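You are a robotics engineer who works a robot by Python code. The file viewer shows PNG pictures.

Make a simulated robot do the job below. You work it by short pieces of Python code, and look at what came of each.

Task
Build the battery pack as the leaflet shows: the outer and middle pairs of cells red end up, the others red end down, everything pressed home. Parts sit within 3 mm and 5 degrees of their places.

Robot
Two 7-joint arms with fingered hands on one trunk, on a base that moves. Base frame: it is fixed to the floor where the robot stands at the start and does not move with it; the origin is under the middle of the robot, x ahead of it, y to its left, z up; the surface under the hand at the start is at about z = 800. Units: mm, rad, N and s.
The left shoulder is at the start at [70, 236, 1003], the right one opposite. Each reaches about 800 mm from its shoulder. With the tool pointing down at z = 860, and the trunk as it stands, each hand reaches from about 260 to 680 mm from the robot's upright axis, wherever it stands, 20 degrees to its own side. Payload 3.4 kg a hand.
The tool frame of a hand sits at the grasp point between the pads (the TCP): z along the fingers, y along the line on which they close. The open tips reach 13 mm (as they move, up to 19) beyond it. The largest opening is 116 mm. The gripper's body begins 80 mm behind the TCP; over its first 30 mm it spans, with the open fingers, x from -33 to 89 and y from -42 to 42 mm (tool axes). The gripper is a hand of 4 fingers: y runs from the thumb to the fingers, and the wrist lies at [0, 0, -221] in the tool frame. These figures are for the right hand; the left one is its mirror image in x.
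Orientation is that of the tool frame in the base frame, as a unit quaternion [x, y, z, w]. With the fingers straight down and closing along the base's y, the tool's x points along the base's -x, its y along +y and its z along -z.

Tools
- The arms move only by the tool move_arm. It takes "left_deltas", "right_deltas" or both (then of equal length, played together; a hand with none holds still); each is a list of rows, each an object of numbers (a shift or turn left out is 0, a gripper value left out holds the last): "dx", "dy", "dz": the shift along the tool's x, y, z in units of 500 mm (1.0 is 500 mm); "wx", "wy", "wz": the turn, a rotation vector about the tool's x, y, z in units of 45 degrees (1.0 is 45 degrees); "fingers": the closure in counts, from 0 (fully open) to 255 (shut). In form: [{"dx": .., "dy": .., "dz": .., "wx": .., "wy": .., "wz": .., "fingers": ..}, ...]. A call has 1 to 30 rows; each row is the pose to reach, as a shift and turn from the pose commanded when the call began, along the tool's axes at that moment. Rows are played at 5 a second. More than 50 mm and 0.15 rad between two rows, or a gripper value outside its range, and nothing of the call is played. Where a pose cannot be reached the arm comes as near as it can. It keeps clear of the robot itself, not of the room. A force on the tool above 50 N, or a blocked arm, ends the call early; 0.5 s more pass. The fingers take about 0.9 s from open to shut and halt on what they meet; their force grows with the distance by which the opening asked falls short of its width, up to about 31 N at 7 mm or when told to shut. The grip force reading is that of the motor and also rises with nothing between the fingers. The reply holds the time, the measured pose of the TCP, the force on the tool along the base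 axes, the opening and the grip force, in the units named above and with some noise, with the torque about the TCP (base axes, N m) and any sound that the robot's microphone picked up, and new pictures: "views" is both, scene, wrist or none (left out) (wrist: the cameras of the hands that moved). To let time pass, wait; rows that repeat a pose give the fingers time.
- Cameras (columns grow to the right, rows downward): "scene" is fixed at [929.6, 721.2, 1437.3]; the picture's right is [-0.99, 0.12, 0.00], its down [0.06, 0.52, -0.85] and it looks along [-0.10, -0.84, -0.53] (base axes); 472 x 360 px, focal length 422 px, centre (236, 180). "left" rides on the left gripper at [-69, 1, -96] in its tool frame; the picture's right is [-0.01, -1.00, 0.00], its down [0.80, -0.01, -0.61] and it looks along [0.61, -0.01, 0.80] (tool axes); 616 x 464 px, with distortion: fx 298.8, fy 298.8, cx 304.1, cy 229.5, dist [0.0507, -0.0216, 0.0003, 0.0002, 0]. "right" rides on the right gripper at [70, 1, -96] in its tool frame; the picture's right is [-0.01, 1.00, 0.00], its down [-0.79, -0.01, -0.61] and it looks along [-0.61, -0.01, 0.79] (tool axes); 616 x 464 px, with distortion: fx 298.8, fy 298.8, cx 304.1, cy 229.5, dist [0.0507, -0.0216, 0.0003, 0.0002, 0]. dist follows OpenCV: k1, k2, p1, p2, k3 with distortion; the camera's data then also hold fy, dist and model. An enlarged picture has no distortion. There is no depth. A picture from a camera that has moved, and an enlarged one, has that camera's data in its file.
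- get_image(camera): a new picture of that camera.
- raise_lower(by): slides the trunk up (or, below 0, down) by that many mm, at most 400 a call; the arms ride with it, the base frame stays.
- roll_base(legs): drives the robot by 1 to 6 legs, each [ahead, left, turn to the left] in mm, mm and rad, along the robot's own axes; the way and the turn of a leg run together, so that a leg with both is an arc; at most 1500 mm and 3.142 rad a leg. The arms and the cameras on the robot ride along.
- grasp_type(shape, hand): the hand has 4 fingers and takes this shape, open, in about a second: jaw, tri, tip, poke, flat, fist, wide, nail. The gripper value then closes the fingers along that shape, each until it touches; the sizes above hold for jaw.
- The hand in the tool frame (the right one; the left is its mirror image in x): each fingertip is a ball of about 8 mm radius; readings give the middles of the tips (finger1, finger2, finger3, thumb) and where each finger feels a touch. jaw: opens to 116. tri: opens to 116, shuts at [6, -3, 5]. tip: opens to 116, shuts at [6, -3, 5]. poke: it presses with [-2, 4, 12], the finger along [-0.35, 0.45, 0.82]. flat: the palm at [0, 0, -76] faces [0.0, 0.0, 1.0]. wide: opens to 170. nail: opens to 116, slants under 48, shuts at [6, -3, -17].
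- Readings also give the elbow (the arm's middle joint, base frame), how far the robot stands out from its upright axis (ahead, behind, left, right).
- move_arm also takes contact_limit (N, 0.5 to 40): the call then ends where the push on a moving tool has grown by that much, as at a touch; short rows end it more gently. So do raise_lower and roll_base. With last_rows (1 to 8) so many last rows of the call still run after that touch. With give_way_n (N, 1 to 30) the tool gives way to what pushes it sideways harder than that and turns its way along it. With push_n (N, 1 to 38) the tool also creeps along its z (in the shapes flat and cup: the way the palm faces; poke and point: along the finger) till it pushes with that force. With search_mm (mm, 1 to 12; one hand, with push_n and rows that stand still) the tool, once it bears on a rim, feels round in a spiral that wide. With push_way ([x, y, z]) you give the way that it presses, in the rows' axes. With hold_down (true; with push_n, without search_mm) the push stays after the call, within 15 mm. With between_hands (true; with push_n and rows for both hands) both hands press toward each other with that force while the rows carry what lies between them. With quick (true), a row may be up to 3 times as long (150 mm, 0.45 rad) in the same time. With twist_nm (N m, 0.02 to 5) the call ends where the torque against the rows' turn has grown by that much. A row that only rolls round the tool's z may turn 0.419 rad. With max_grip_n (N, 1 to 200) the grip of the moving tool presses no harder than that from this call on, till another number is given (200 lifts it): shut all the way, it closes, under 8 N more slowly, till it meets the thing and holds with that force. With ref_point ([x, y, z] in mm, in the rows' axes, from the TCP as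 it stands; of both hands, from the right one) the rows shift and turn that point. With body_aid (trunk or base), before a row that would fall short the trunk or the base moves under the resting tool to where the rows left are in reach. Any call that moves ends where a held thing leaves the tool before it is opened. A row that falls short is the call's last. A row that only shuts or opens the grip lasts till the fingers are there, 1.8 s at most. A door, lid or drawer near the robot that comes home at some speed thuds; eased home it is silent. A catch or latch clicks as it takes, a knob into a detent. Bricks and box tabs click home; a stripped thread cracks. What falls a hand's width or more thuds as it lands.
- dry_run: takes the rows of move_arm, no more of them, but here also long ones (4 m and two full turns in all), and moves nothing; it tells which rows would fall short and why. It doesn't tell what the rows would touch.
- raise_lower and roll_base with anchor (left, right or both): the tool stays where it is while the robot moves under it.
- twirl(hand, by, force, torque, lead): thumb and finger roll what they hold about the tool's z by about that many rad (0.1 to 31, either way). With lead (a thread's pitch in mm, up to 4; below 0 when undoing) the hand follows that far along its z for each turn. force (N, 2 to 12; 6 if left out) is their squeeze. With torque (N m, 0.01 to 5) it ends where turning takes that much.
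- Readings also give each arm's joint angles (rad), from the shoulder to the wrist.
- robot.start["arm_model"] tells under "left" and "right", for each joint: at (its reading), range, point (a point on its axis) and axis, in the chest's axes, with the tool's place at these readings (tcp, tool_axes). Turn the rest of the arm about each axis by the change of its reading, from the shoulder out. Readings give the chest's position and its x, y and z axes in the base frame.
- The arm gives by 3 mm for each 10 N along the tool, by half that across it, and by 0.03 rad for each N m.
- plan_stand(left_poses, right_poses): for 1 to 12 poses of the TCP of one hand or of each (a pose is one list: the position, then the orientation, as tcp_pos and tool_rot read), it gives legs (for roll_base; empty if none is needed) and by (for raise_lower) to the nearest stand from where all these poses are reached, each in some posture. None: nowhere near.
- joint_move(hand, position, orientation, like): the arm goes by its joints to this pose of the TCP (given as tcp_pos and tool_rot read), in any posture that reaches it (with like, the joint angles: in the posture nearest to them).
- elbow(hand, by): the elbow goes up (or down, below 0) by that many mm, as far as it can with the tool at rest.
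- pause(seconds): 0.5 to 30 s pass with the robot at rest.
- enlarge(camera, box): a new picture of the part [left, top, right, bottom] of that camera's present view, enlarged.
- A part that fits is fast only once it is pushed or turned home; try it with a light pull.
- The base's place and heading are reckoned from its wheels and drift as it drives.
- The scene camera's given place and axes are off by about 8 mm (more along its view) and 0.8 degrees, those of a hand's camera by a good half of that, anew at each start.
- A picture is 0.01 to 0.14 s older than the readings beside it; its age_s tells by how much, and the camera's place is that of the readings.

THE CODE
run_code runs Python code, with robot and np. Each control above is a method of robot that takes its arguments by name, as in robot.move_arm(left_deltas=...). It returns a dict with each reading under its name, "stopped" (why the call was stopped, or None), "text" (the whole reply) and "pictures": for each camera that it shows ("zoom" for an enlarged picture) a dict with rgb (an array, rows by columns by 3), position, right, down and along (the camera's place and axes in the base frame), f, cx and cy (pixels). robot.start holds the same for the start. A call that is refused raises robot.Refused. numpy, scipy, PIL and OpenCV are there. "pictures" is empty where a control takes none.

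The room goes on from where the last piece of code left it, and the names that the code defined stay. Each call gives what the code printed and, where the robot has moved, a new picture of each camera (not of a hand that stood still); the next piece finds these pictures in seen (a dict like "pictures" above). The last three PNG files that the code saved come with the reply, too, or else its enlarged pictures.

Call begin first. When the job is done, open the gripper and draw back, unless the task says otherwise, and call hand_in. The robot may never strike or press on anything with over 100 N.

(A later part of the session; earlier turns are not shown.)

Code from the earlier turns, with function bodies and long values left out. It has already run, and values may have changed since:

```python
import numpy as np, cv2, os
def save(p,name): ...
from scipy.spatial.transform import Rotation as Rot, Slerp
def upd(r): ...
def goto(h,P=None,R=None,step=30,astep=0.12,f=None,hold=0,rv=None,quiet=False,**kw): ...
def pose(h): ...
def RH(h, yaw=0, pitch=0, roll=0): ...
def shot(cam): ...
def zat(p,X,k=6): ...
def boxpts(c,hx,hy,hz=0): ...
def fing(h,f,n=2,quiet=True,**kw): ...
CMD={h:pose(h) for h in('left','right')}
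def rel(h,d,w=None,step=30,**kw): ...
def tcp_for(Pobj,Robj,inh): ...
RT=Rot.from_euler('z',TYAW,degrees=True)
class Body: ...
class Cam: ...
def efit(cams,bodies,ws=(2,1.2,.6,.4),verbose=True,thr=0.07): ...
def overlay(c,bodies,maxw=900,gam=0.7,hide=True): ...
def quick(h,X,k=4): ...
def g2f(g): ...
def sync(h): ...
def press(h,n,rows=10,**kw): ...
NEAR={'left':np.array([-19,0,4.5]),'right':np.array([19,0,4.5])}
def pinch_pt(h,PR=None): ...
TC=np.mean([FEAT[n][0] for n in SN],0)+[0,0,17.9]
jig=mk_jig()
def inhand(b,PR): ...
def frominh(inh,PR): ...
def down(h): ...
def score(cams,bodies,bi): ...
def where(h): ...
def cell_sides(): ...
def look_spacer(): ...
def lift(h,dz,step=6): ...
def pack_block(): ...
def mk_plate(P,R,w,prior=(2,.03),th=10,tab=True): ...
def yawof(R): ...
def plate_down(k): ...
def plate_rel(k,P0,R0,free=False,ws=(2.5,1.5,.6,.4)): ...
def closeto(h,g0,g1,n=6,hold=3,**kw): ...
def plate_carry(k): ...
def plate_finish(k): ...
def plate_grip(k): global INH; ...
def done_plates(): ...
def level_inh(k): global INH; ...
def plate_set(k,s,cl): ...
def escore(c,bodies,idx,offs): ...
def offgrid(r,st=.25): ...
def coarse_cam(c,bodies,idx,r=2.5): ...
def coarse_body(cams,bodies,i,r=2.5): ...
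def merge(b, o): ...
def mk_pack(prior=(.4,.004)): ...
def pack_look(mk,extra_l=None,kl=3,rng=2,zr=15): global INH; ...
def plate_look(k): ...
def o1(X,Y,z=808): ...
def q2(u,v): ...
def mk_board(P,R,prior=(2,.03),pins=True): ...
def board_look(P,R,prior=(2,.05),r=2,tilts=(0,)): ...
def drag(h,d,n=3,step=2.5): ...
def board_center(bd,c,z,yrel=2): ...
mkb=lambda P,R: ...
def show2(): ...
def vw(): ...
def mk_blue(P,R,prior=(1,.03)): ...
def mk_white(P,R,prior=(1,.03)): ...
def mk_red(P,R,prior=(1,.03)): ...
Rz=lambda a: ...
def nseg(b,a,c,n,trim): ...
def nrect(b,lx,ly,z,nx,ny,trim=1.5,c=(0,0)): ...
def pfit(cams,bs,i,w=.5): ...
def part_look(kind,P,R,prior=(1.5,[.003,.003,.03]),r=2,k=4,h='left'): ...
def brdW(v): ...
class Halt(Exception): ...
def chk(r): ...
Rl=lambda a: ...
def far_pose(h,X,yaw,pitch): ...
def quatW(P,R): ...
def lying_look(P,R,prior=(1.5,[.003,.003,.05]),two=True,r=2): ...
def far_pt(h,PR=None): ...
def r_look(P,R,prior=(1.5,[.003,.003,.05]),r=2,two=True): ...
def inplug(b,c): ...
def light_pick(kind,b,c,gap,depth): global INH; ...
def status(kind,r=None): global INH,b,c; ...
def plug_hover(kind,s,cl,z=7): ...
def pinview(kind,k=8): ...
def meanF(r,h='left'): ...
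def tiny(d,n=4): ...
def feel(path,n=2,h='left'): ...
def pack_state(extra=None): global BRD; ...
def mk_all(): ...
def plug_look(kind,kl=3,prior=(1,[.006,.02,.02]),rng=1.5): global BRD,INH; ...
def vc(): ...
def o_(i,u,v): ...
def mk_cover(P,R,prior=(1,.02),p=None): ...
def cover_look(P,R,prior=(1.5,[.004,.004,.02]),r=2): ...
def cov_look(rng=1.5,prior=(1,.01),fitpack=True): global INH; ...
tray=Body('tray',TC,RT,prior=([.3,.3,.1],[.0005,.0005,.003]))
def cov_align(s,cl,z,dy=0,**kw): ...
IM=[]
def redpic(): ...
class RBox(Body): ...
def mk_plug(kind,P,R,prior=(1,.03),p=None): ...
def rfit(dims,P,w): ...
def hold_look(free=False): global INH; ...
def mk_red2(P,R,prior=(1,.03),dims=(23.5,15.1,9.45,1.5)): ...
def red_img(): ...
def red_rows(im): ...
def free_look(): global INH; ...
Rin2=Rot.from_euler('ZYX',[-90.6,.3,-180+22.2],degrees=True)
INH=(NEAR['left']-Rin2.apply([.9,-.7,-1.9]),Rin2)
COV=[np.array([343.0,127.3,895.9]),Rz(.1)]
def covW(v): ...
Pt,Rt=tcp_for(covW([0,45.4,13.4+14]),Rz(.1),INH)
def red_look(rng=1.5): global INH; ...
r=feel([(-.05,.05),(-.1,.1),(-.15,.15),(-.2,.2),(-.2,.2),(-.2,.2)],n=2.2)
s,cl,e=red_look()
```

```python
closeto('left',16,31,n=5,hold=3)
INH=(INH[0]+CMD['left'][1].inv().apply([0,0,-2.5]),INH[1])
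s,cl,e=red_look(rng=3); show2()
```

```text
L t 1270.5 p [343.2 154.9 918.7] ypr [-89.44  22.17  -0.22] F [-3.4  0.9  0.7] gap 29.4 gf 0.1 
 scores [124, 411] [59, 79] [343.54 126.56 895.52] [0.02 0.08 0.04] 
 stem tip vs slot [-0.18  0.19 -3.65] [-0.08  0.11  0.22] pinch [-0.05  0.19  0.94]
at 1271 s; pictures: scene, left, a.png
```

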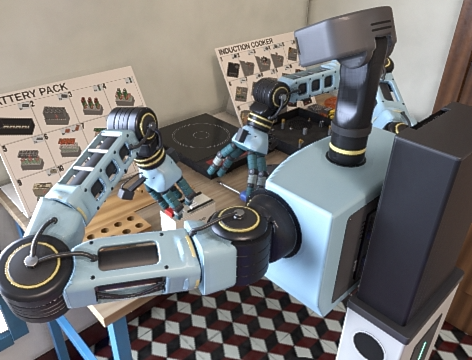

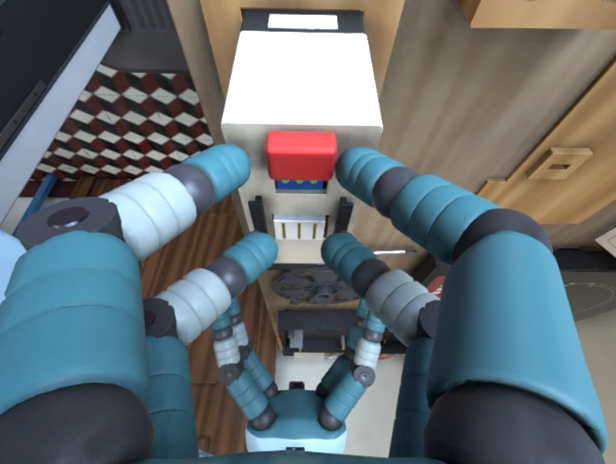

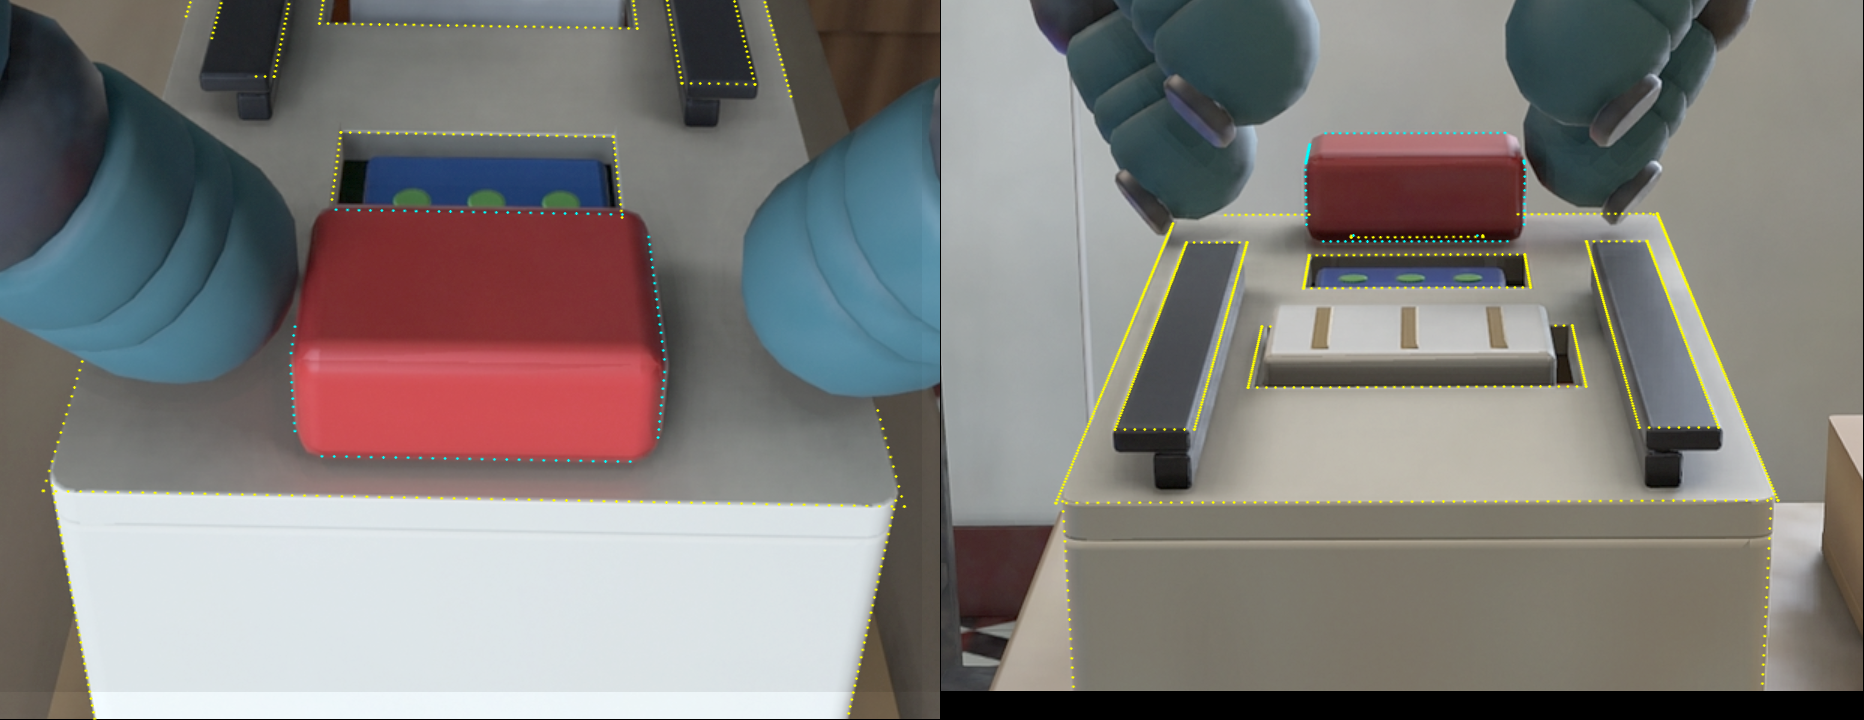

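```python
RB=(s.P.copy(),s.R); sync('left'); lift('left',20,step=2); fing('left',g2f(0),n=3,max_grip_n=3)
X=pinch_pt('left'); chk(rel('left',[RB[0][0]-X[0],RB[0][1]-X[1]-1,0],quiet=True,alpha=0))
r=rel('left',[0,0,-13],step=.8,contact_limit=2.5,alpha=0); print(r.get('left_touch'))
r=press('left',8,5,push_way=down('left')); r=press('left',16,6,push_way=down('left'))
ims=[quick('right',RB[0],6),quick('left',RB[0],3)]; save(np.hstack(ims),'b.png')
lift('left',25,step=5)
```

```text
L t 1273.0 p [344.4 156.4 938. ] ypr [-89.49  21.94  -0.14] F [-0.4  0.4  0.3] gap 30.2 gf 0.0 
   L t 1278.7 p [344.2 155.2 929.1] ypr [-89.44  22.07  -0.18] F [0.1 1.3 1.3] gap 0.0 gf 3.3 STOP: stopped in row 15 (left hand): the force on the tool changed by as muc
     > heard: snap
None
   L t 1280.0 p [343.9 155.3 928.7] ypr [-89.44  22.07  -0.18] F [-0.8  0.5  9.2] gap 0.0 gf 3.1 
   touch [[-20.6, 5.8, 10.2], None, None, None]
   L t 1281.4 p [343.3 154.5 928.8] ypr [-89.5   21.83  -0.1 ] F [ 0.5  0.6 13.9] gap 0.0 gf 3.0 
   touch [[-21.6, 5.6, 11.4], None, None, [-20.1, -2.2, 10.6]]
   L t 1282.9 p [343.9 156.8 948.5] ypr [-89.56  22.07  -0.16] F [-0.5 -0.2  0.6] gap 0.0 gf 2.7
at 1283 s; pictures: scene, left, b.png
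```

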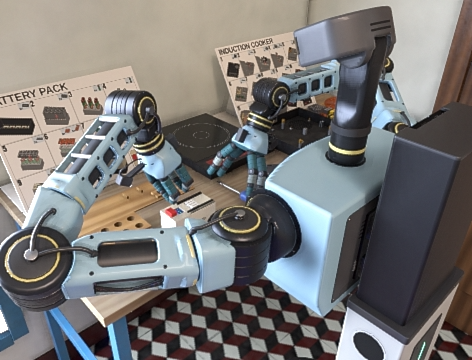

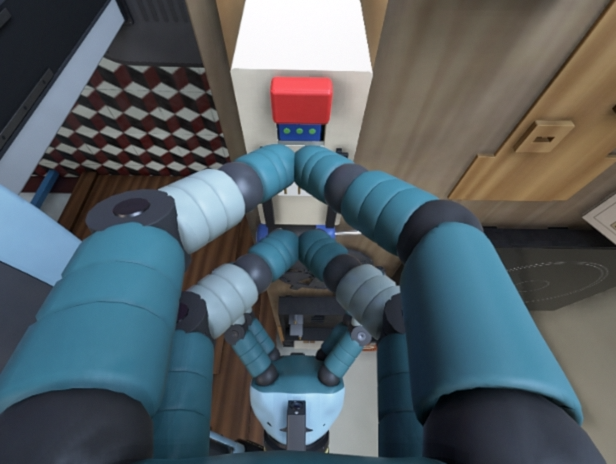

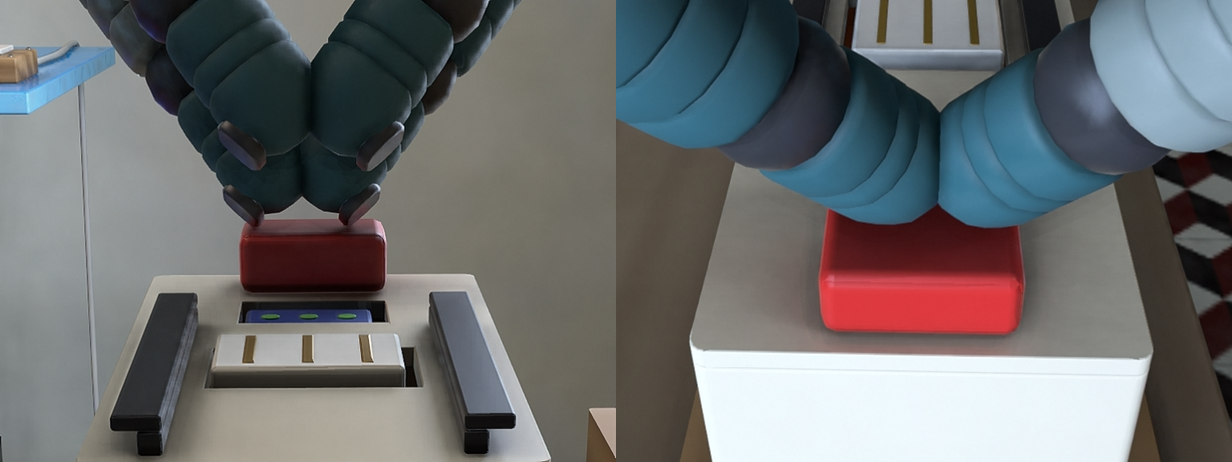

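```python
lift('left',25,step=10); fing('left',0,n=4)
goto('right',[343,-85,915],RH('right',90,27),quiet=True)
goto('left',[343,150,950],RH('left',-90,8),quiet=True)
pts=boxpts([343,127,865],46,72,45)
cl=Cam('left',[pts],2.4); cr=Cam('right',[pts],4.5)
cv=mk_cover(*COV,prior=(.6,.005)); rb=mk_red2(*RB,prior=(.8,.02)); wp=mk_plug('white',covW([-.6,-10.3,2.7]),Rz(.1),prior=(.6,.01))
bs=[jig,tray,cv,rb,wp]
for c in(cl,cr): coarse_cam(c,bs,[0,2])
efit([cl,cr],bs,ws=(.8,.6,.4),verbose=False)
print('tray in jig',RT.inv().apply(tray.P-np.array(TC)),yawof(tray.R)-yawof(RT))
print('cover bottom vs tray rim',tray.R.inv().apply(cv.W([0,0,-56.2])-tray.P),(tray.R.inv()*cv.R).as_euler('ZYX',degrees=True))
print('button cap bottom vs slot',cv.R.inv().apply(rb.W([0,0,-9.45])-cv.W([0,45.4,0])),(cv.R.inv()*rb.R).as_euler('ZYX',degrees=True))
print('white plug top vs window',cv.R.inv().apply(wp.P-cv.W([0,-10.1,0])),(cv.R.inv()*wp.R).as_euler('ZYX',degrees=True))
IM[:]=[overlay(cl,[],1000),overlay(cr,[],1000)]; show2()
goto('right',[380,-130,950],RH('right',90,25),quiet=True)
goto('left',[400,135,975],RH('left',-135,12),quiet=True); goto('left',[385,127,940],RH('left',-180,20),quiet=True)
c3=Cam('left',[boxpts([343,127,860],30,62,46)],2.6); save(overlay(c3,[],1200),'b.png')
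```

```text
L t 1284.0 p [341.9 155.  971.9] ypr [-89.49  22.14   0.05] F [-0.4  0.6  0.2] gap 0.0 gf 2.3 
tray in jig [ 0.22  0.28 -0.22] 0.2955341869200072
cover bottom vs tray rim [0.33 0.09 0.58] [-0.53 -0.11  0.16]
button cap bottom vs slot [ 0.02 -0.07  0.49] [-0.3   0.35  0.05]
white plug top vs window [-0.8  -0.77  2.77] [ 0.06  0.32 -0.22]
at 1293 s; pictures: scene, right, left, a.png, b.png
```

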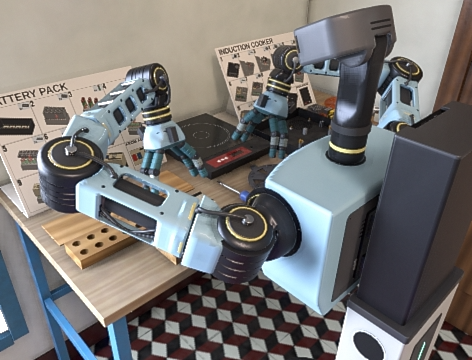

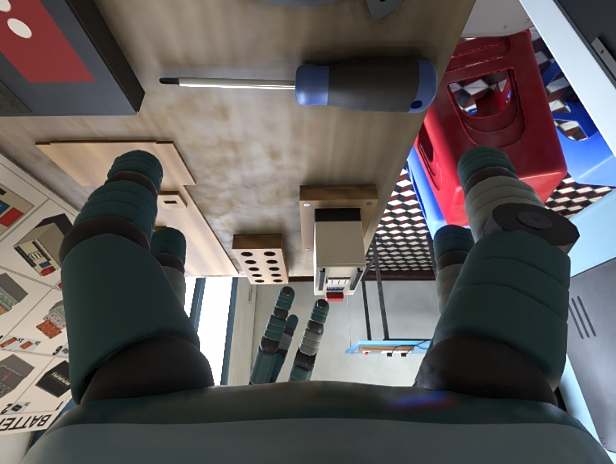

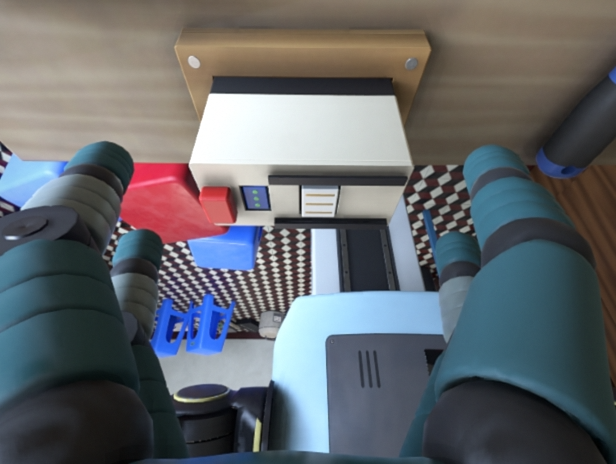

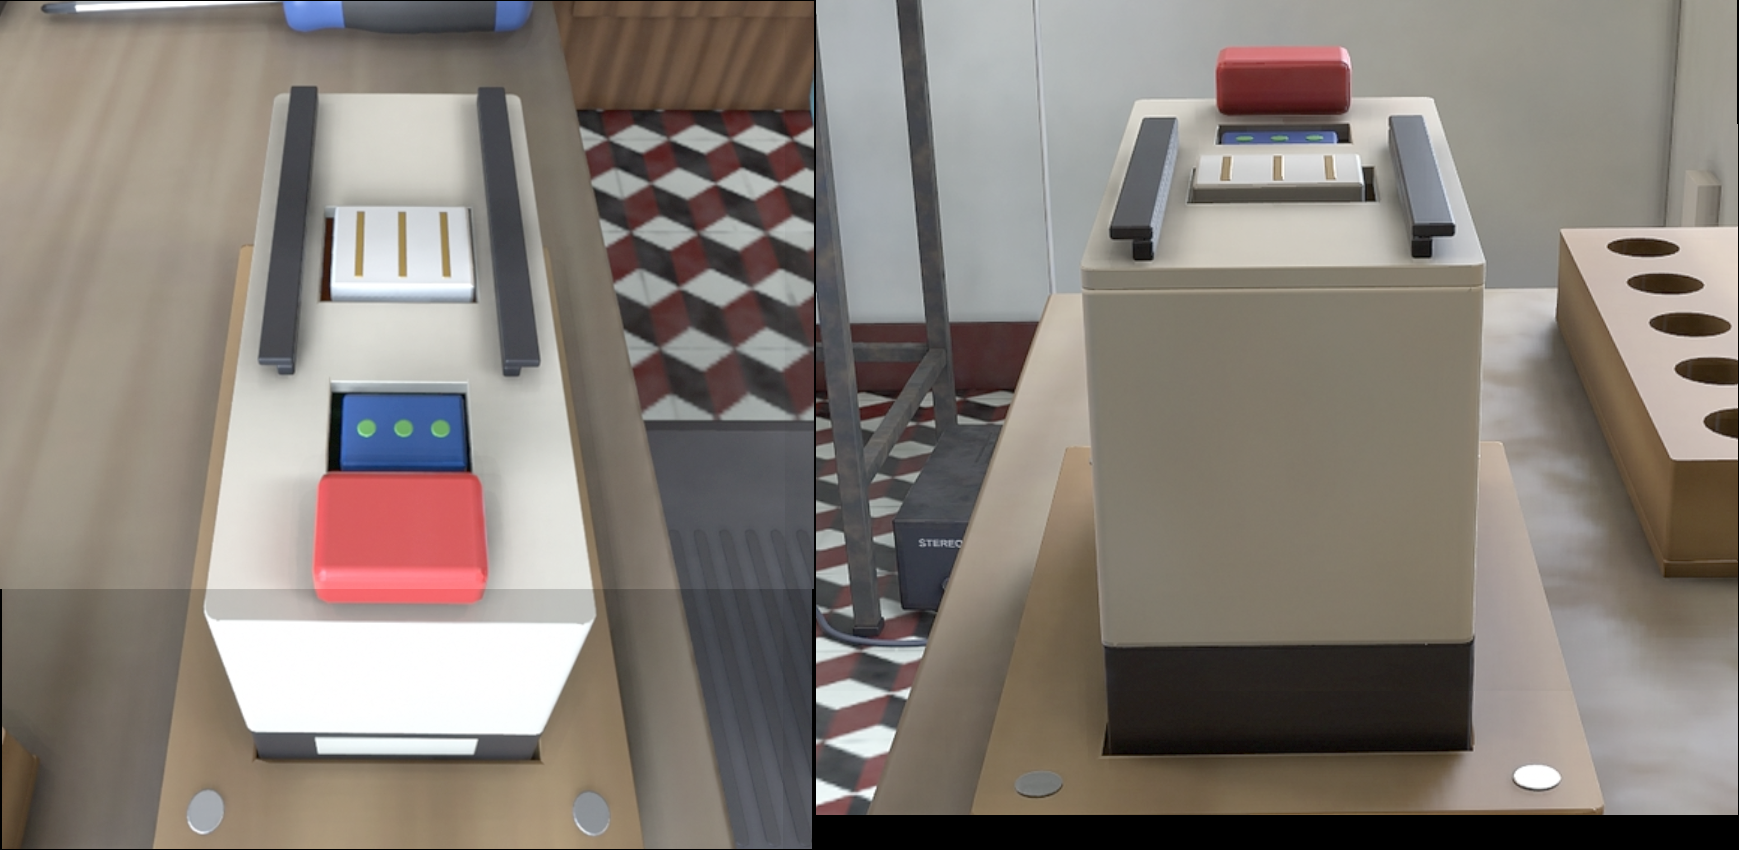

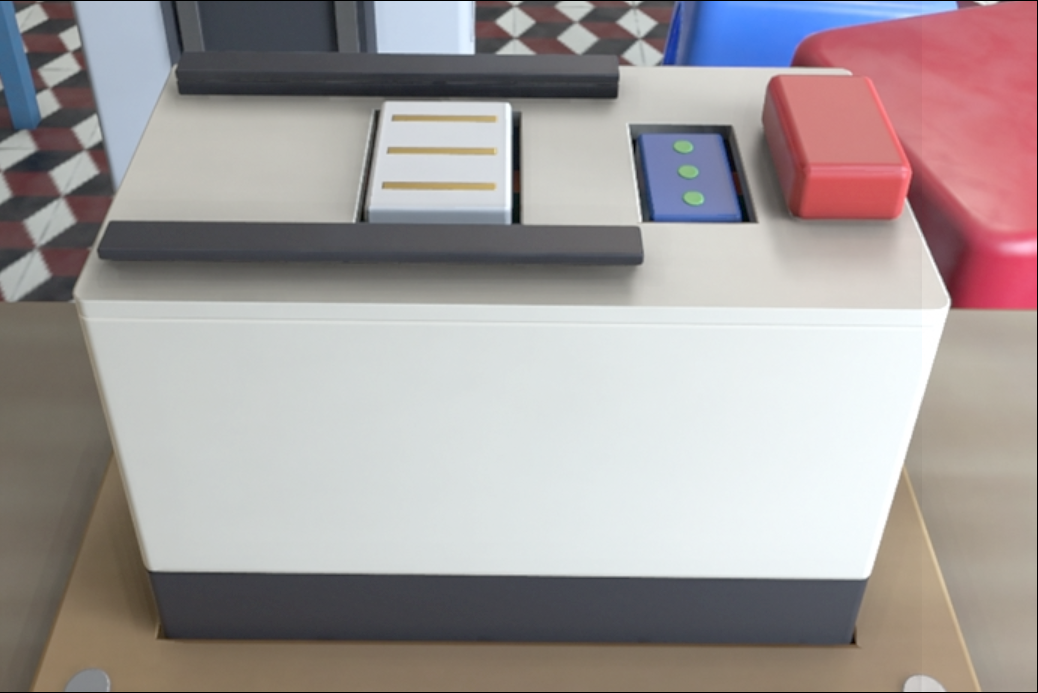

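```python
lift('left',60,step=15)
goto('left',[400,230,1010],RH('left',-135,10),quiet=True); goto('left',[400,330,1010],RH('left',-90,20))
goto('right',[380,-170,1010],RH('right',90,20))
r=upd(robot.pause(seconds=3)); print(r['left_finger_gap'],r['right_finger_gap'],meanF(r),meanF(r,'right'))
p=shot('scene'); save(np.hstack([cv2.resize(zat(p,np.array([430,100,830]),2.5)['rgb'],(944,720)),cv2.resize(quick('right',np.array([400,100,850]),2),(956,720))]),'a.png')
```

```text
L t 1294.0 p [384.4 126.3 999.5] ypr [179.46  20.03   0.04] F [-0.1  0.2  0.8] gap 116.0 gf 0.0 
   L t 1297.7 p [ 402.   332.5 1010.7] ypr [-89.65  20.17   0.11] F [-0.2 -0.3 -0.2] gap 116.0 gf 0.1 
   R t 1298.9 p [ 380.1 -168.9 1010.5] ypr [90.1  20.02  0.08] F [ 0.2  0.3 -0.7] gap 115.8 gf 0.0 
116.0 115.8 [ 0.09  0.12 -0.19] [-0.07 -0.11  0.02]
at 1302 s; pictures: scene, right, left, a.png
```

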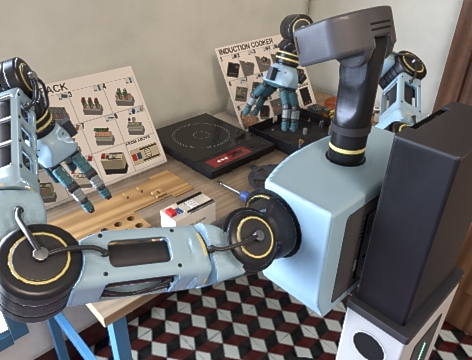

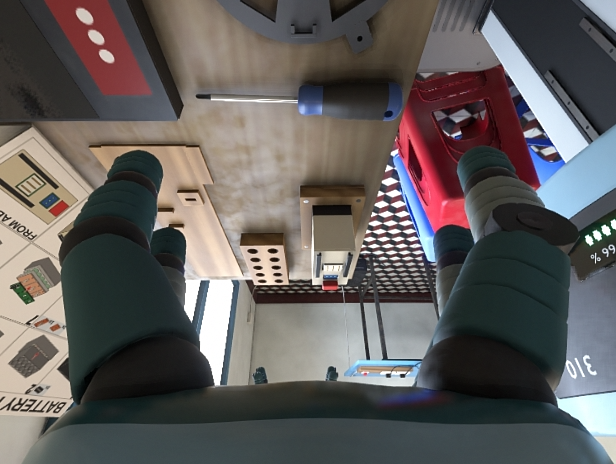

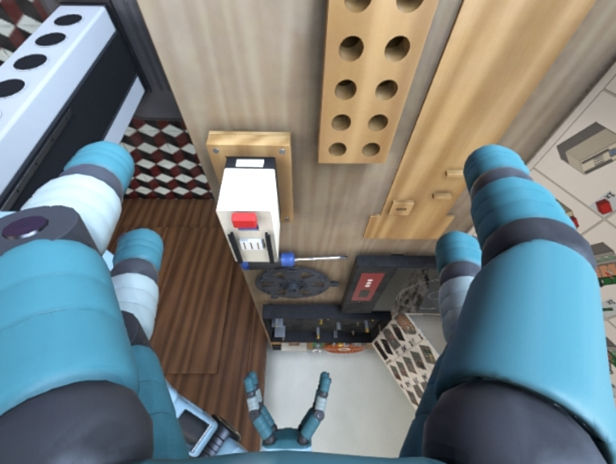

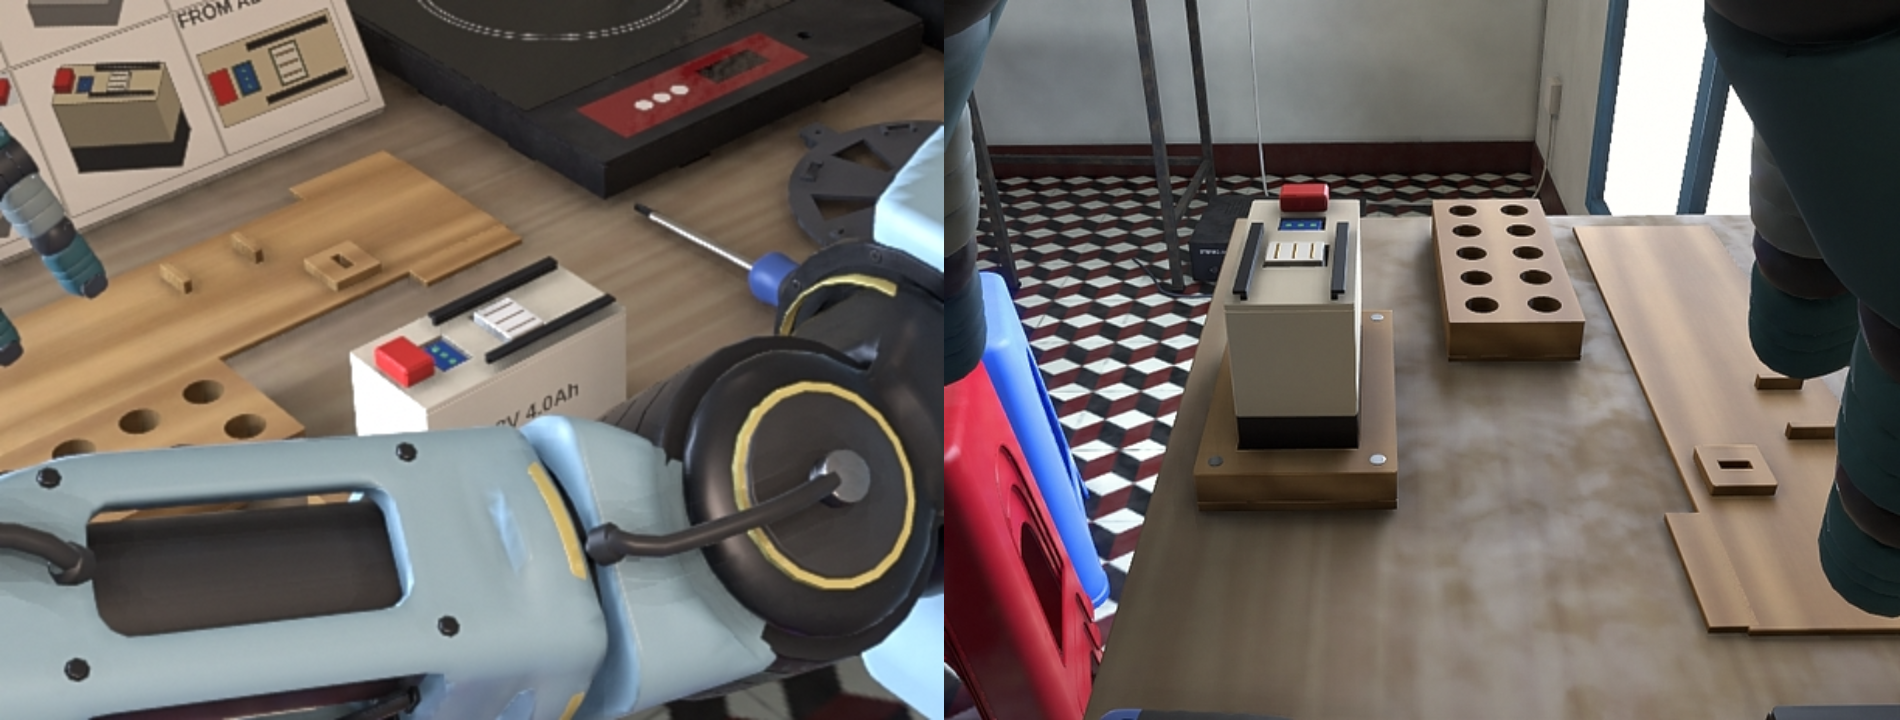

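Request:
hand_in()

```text
Handed in.
```

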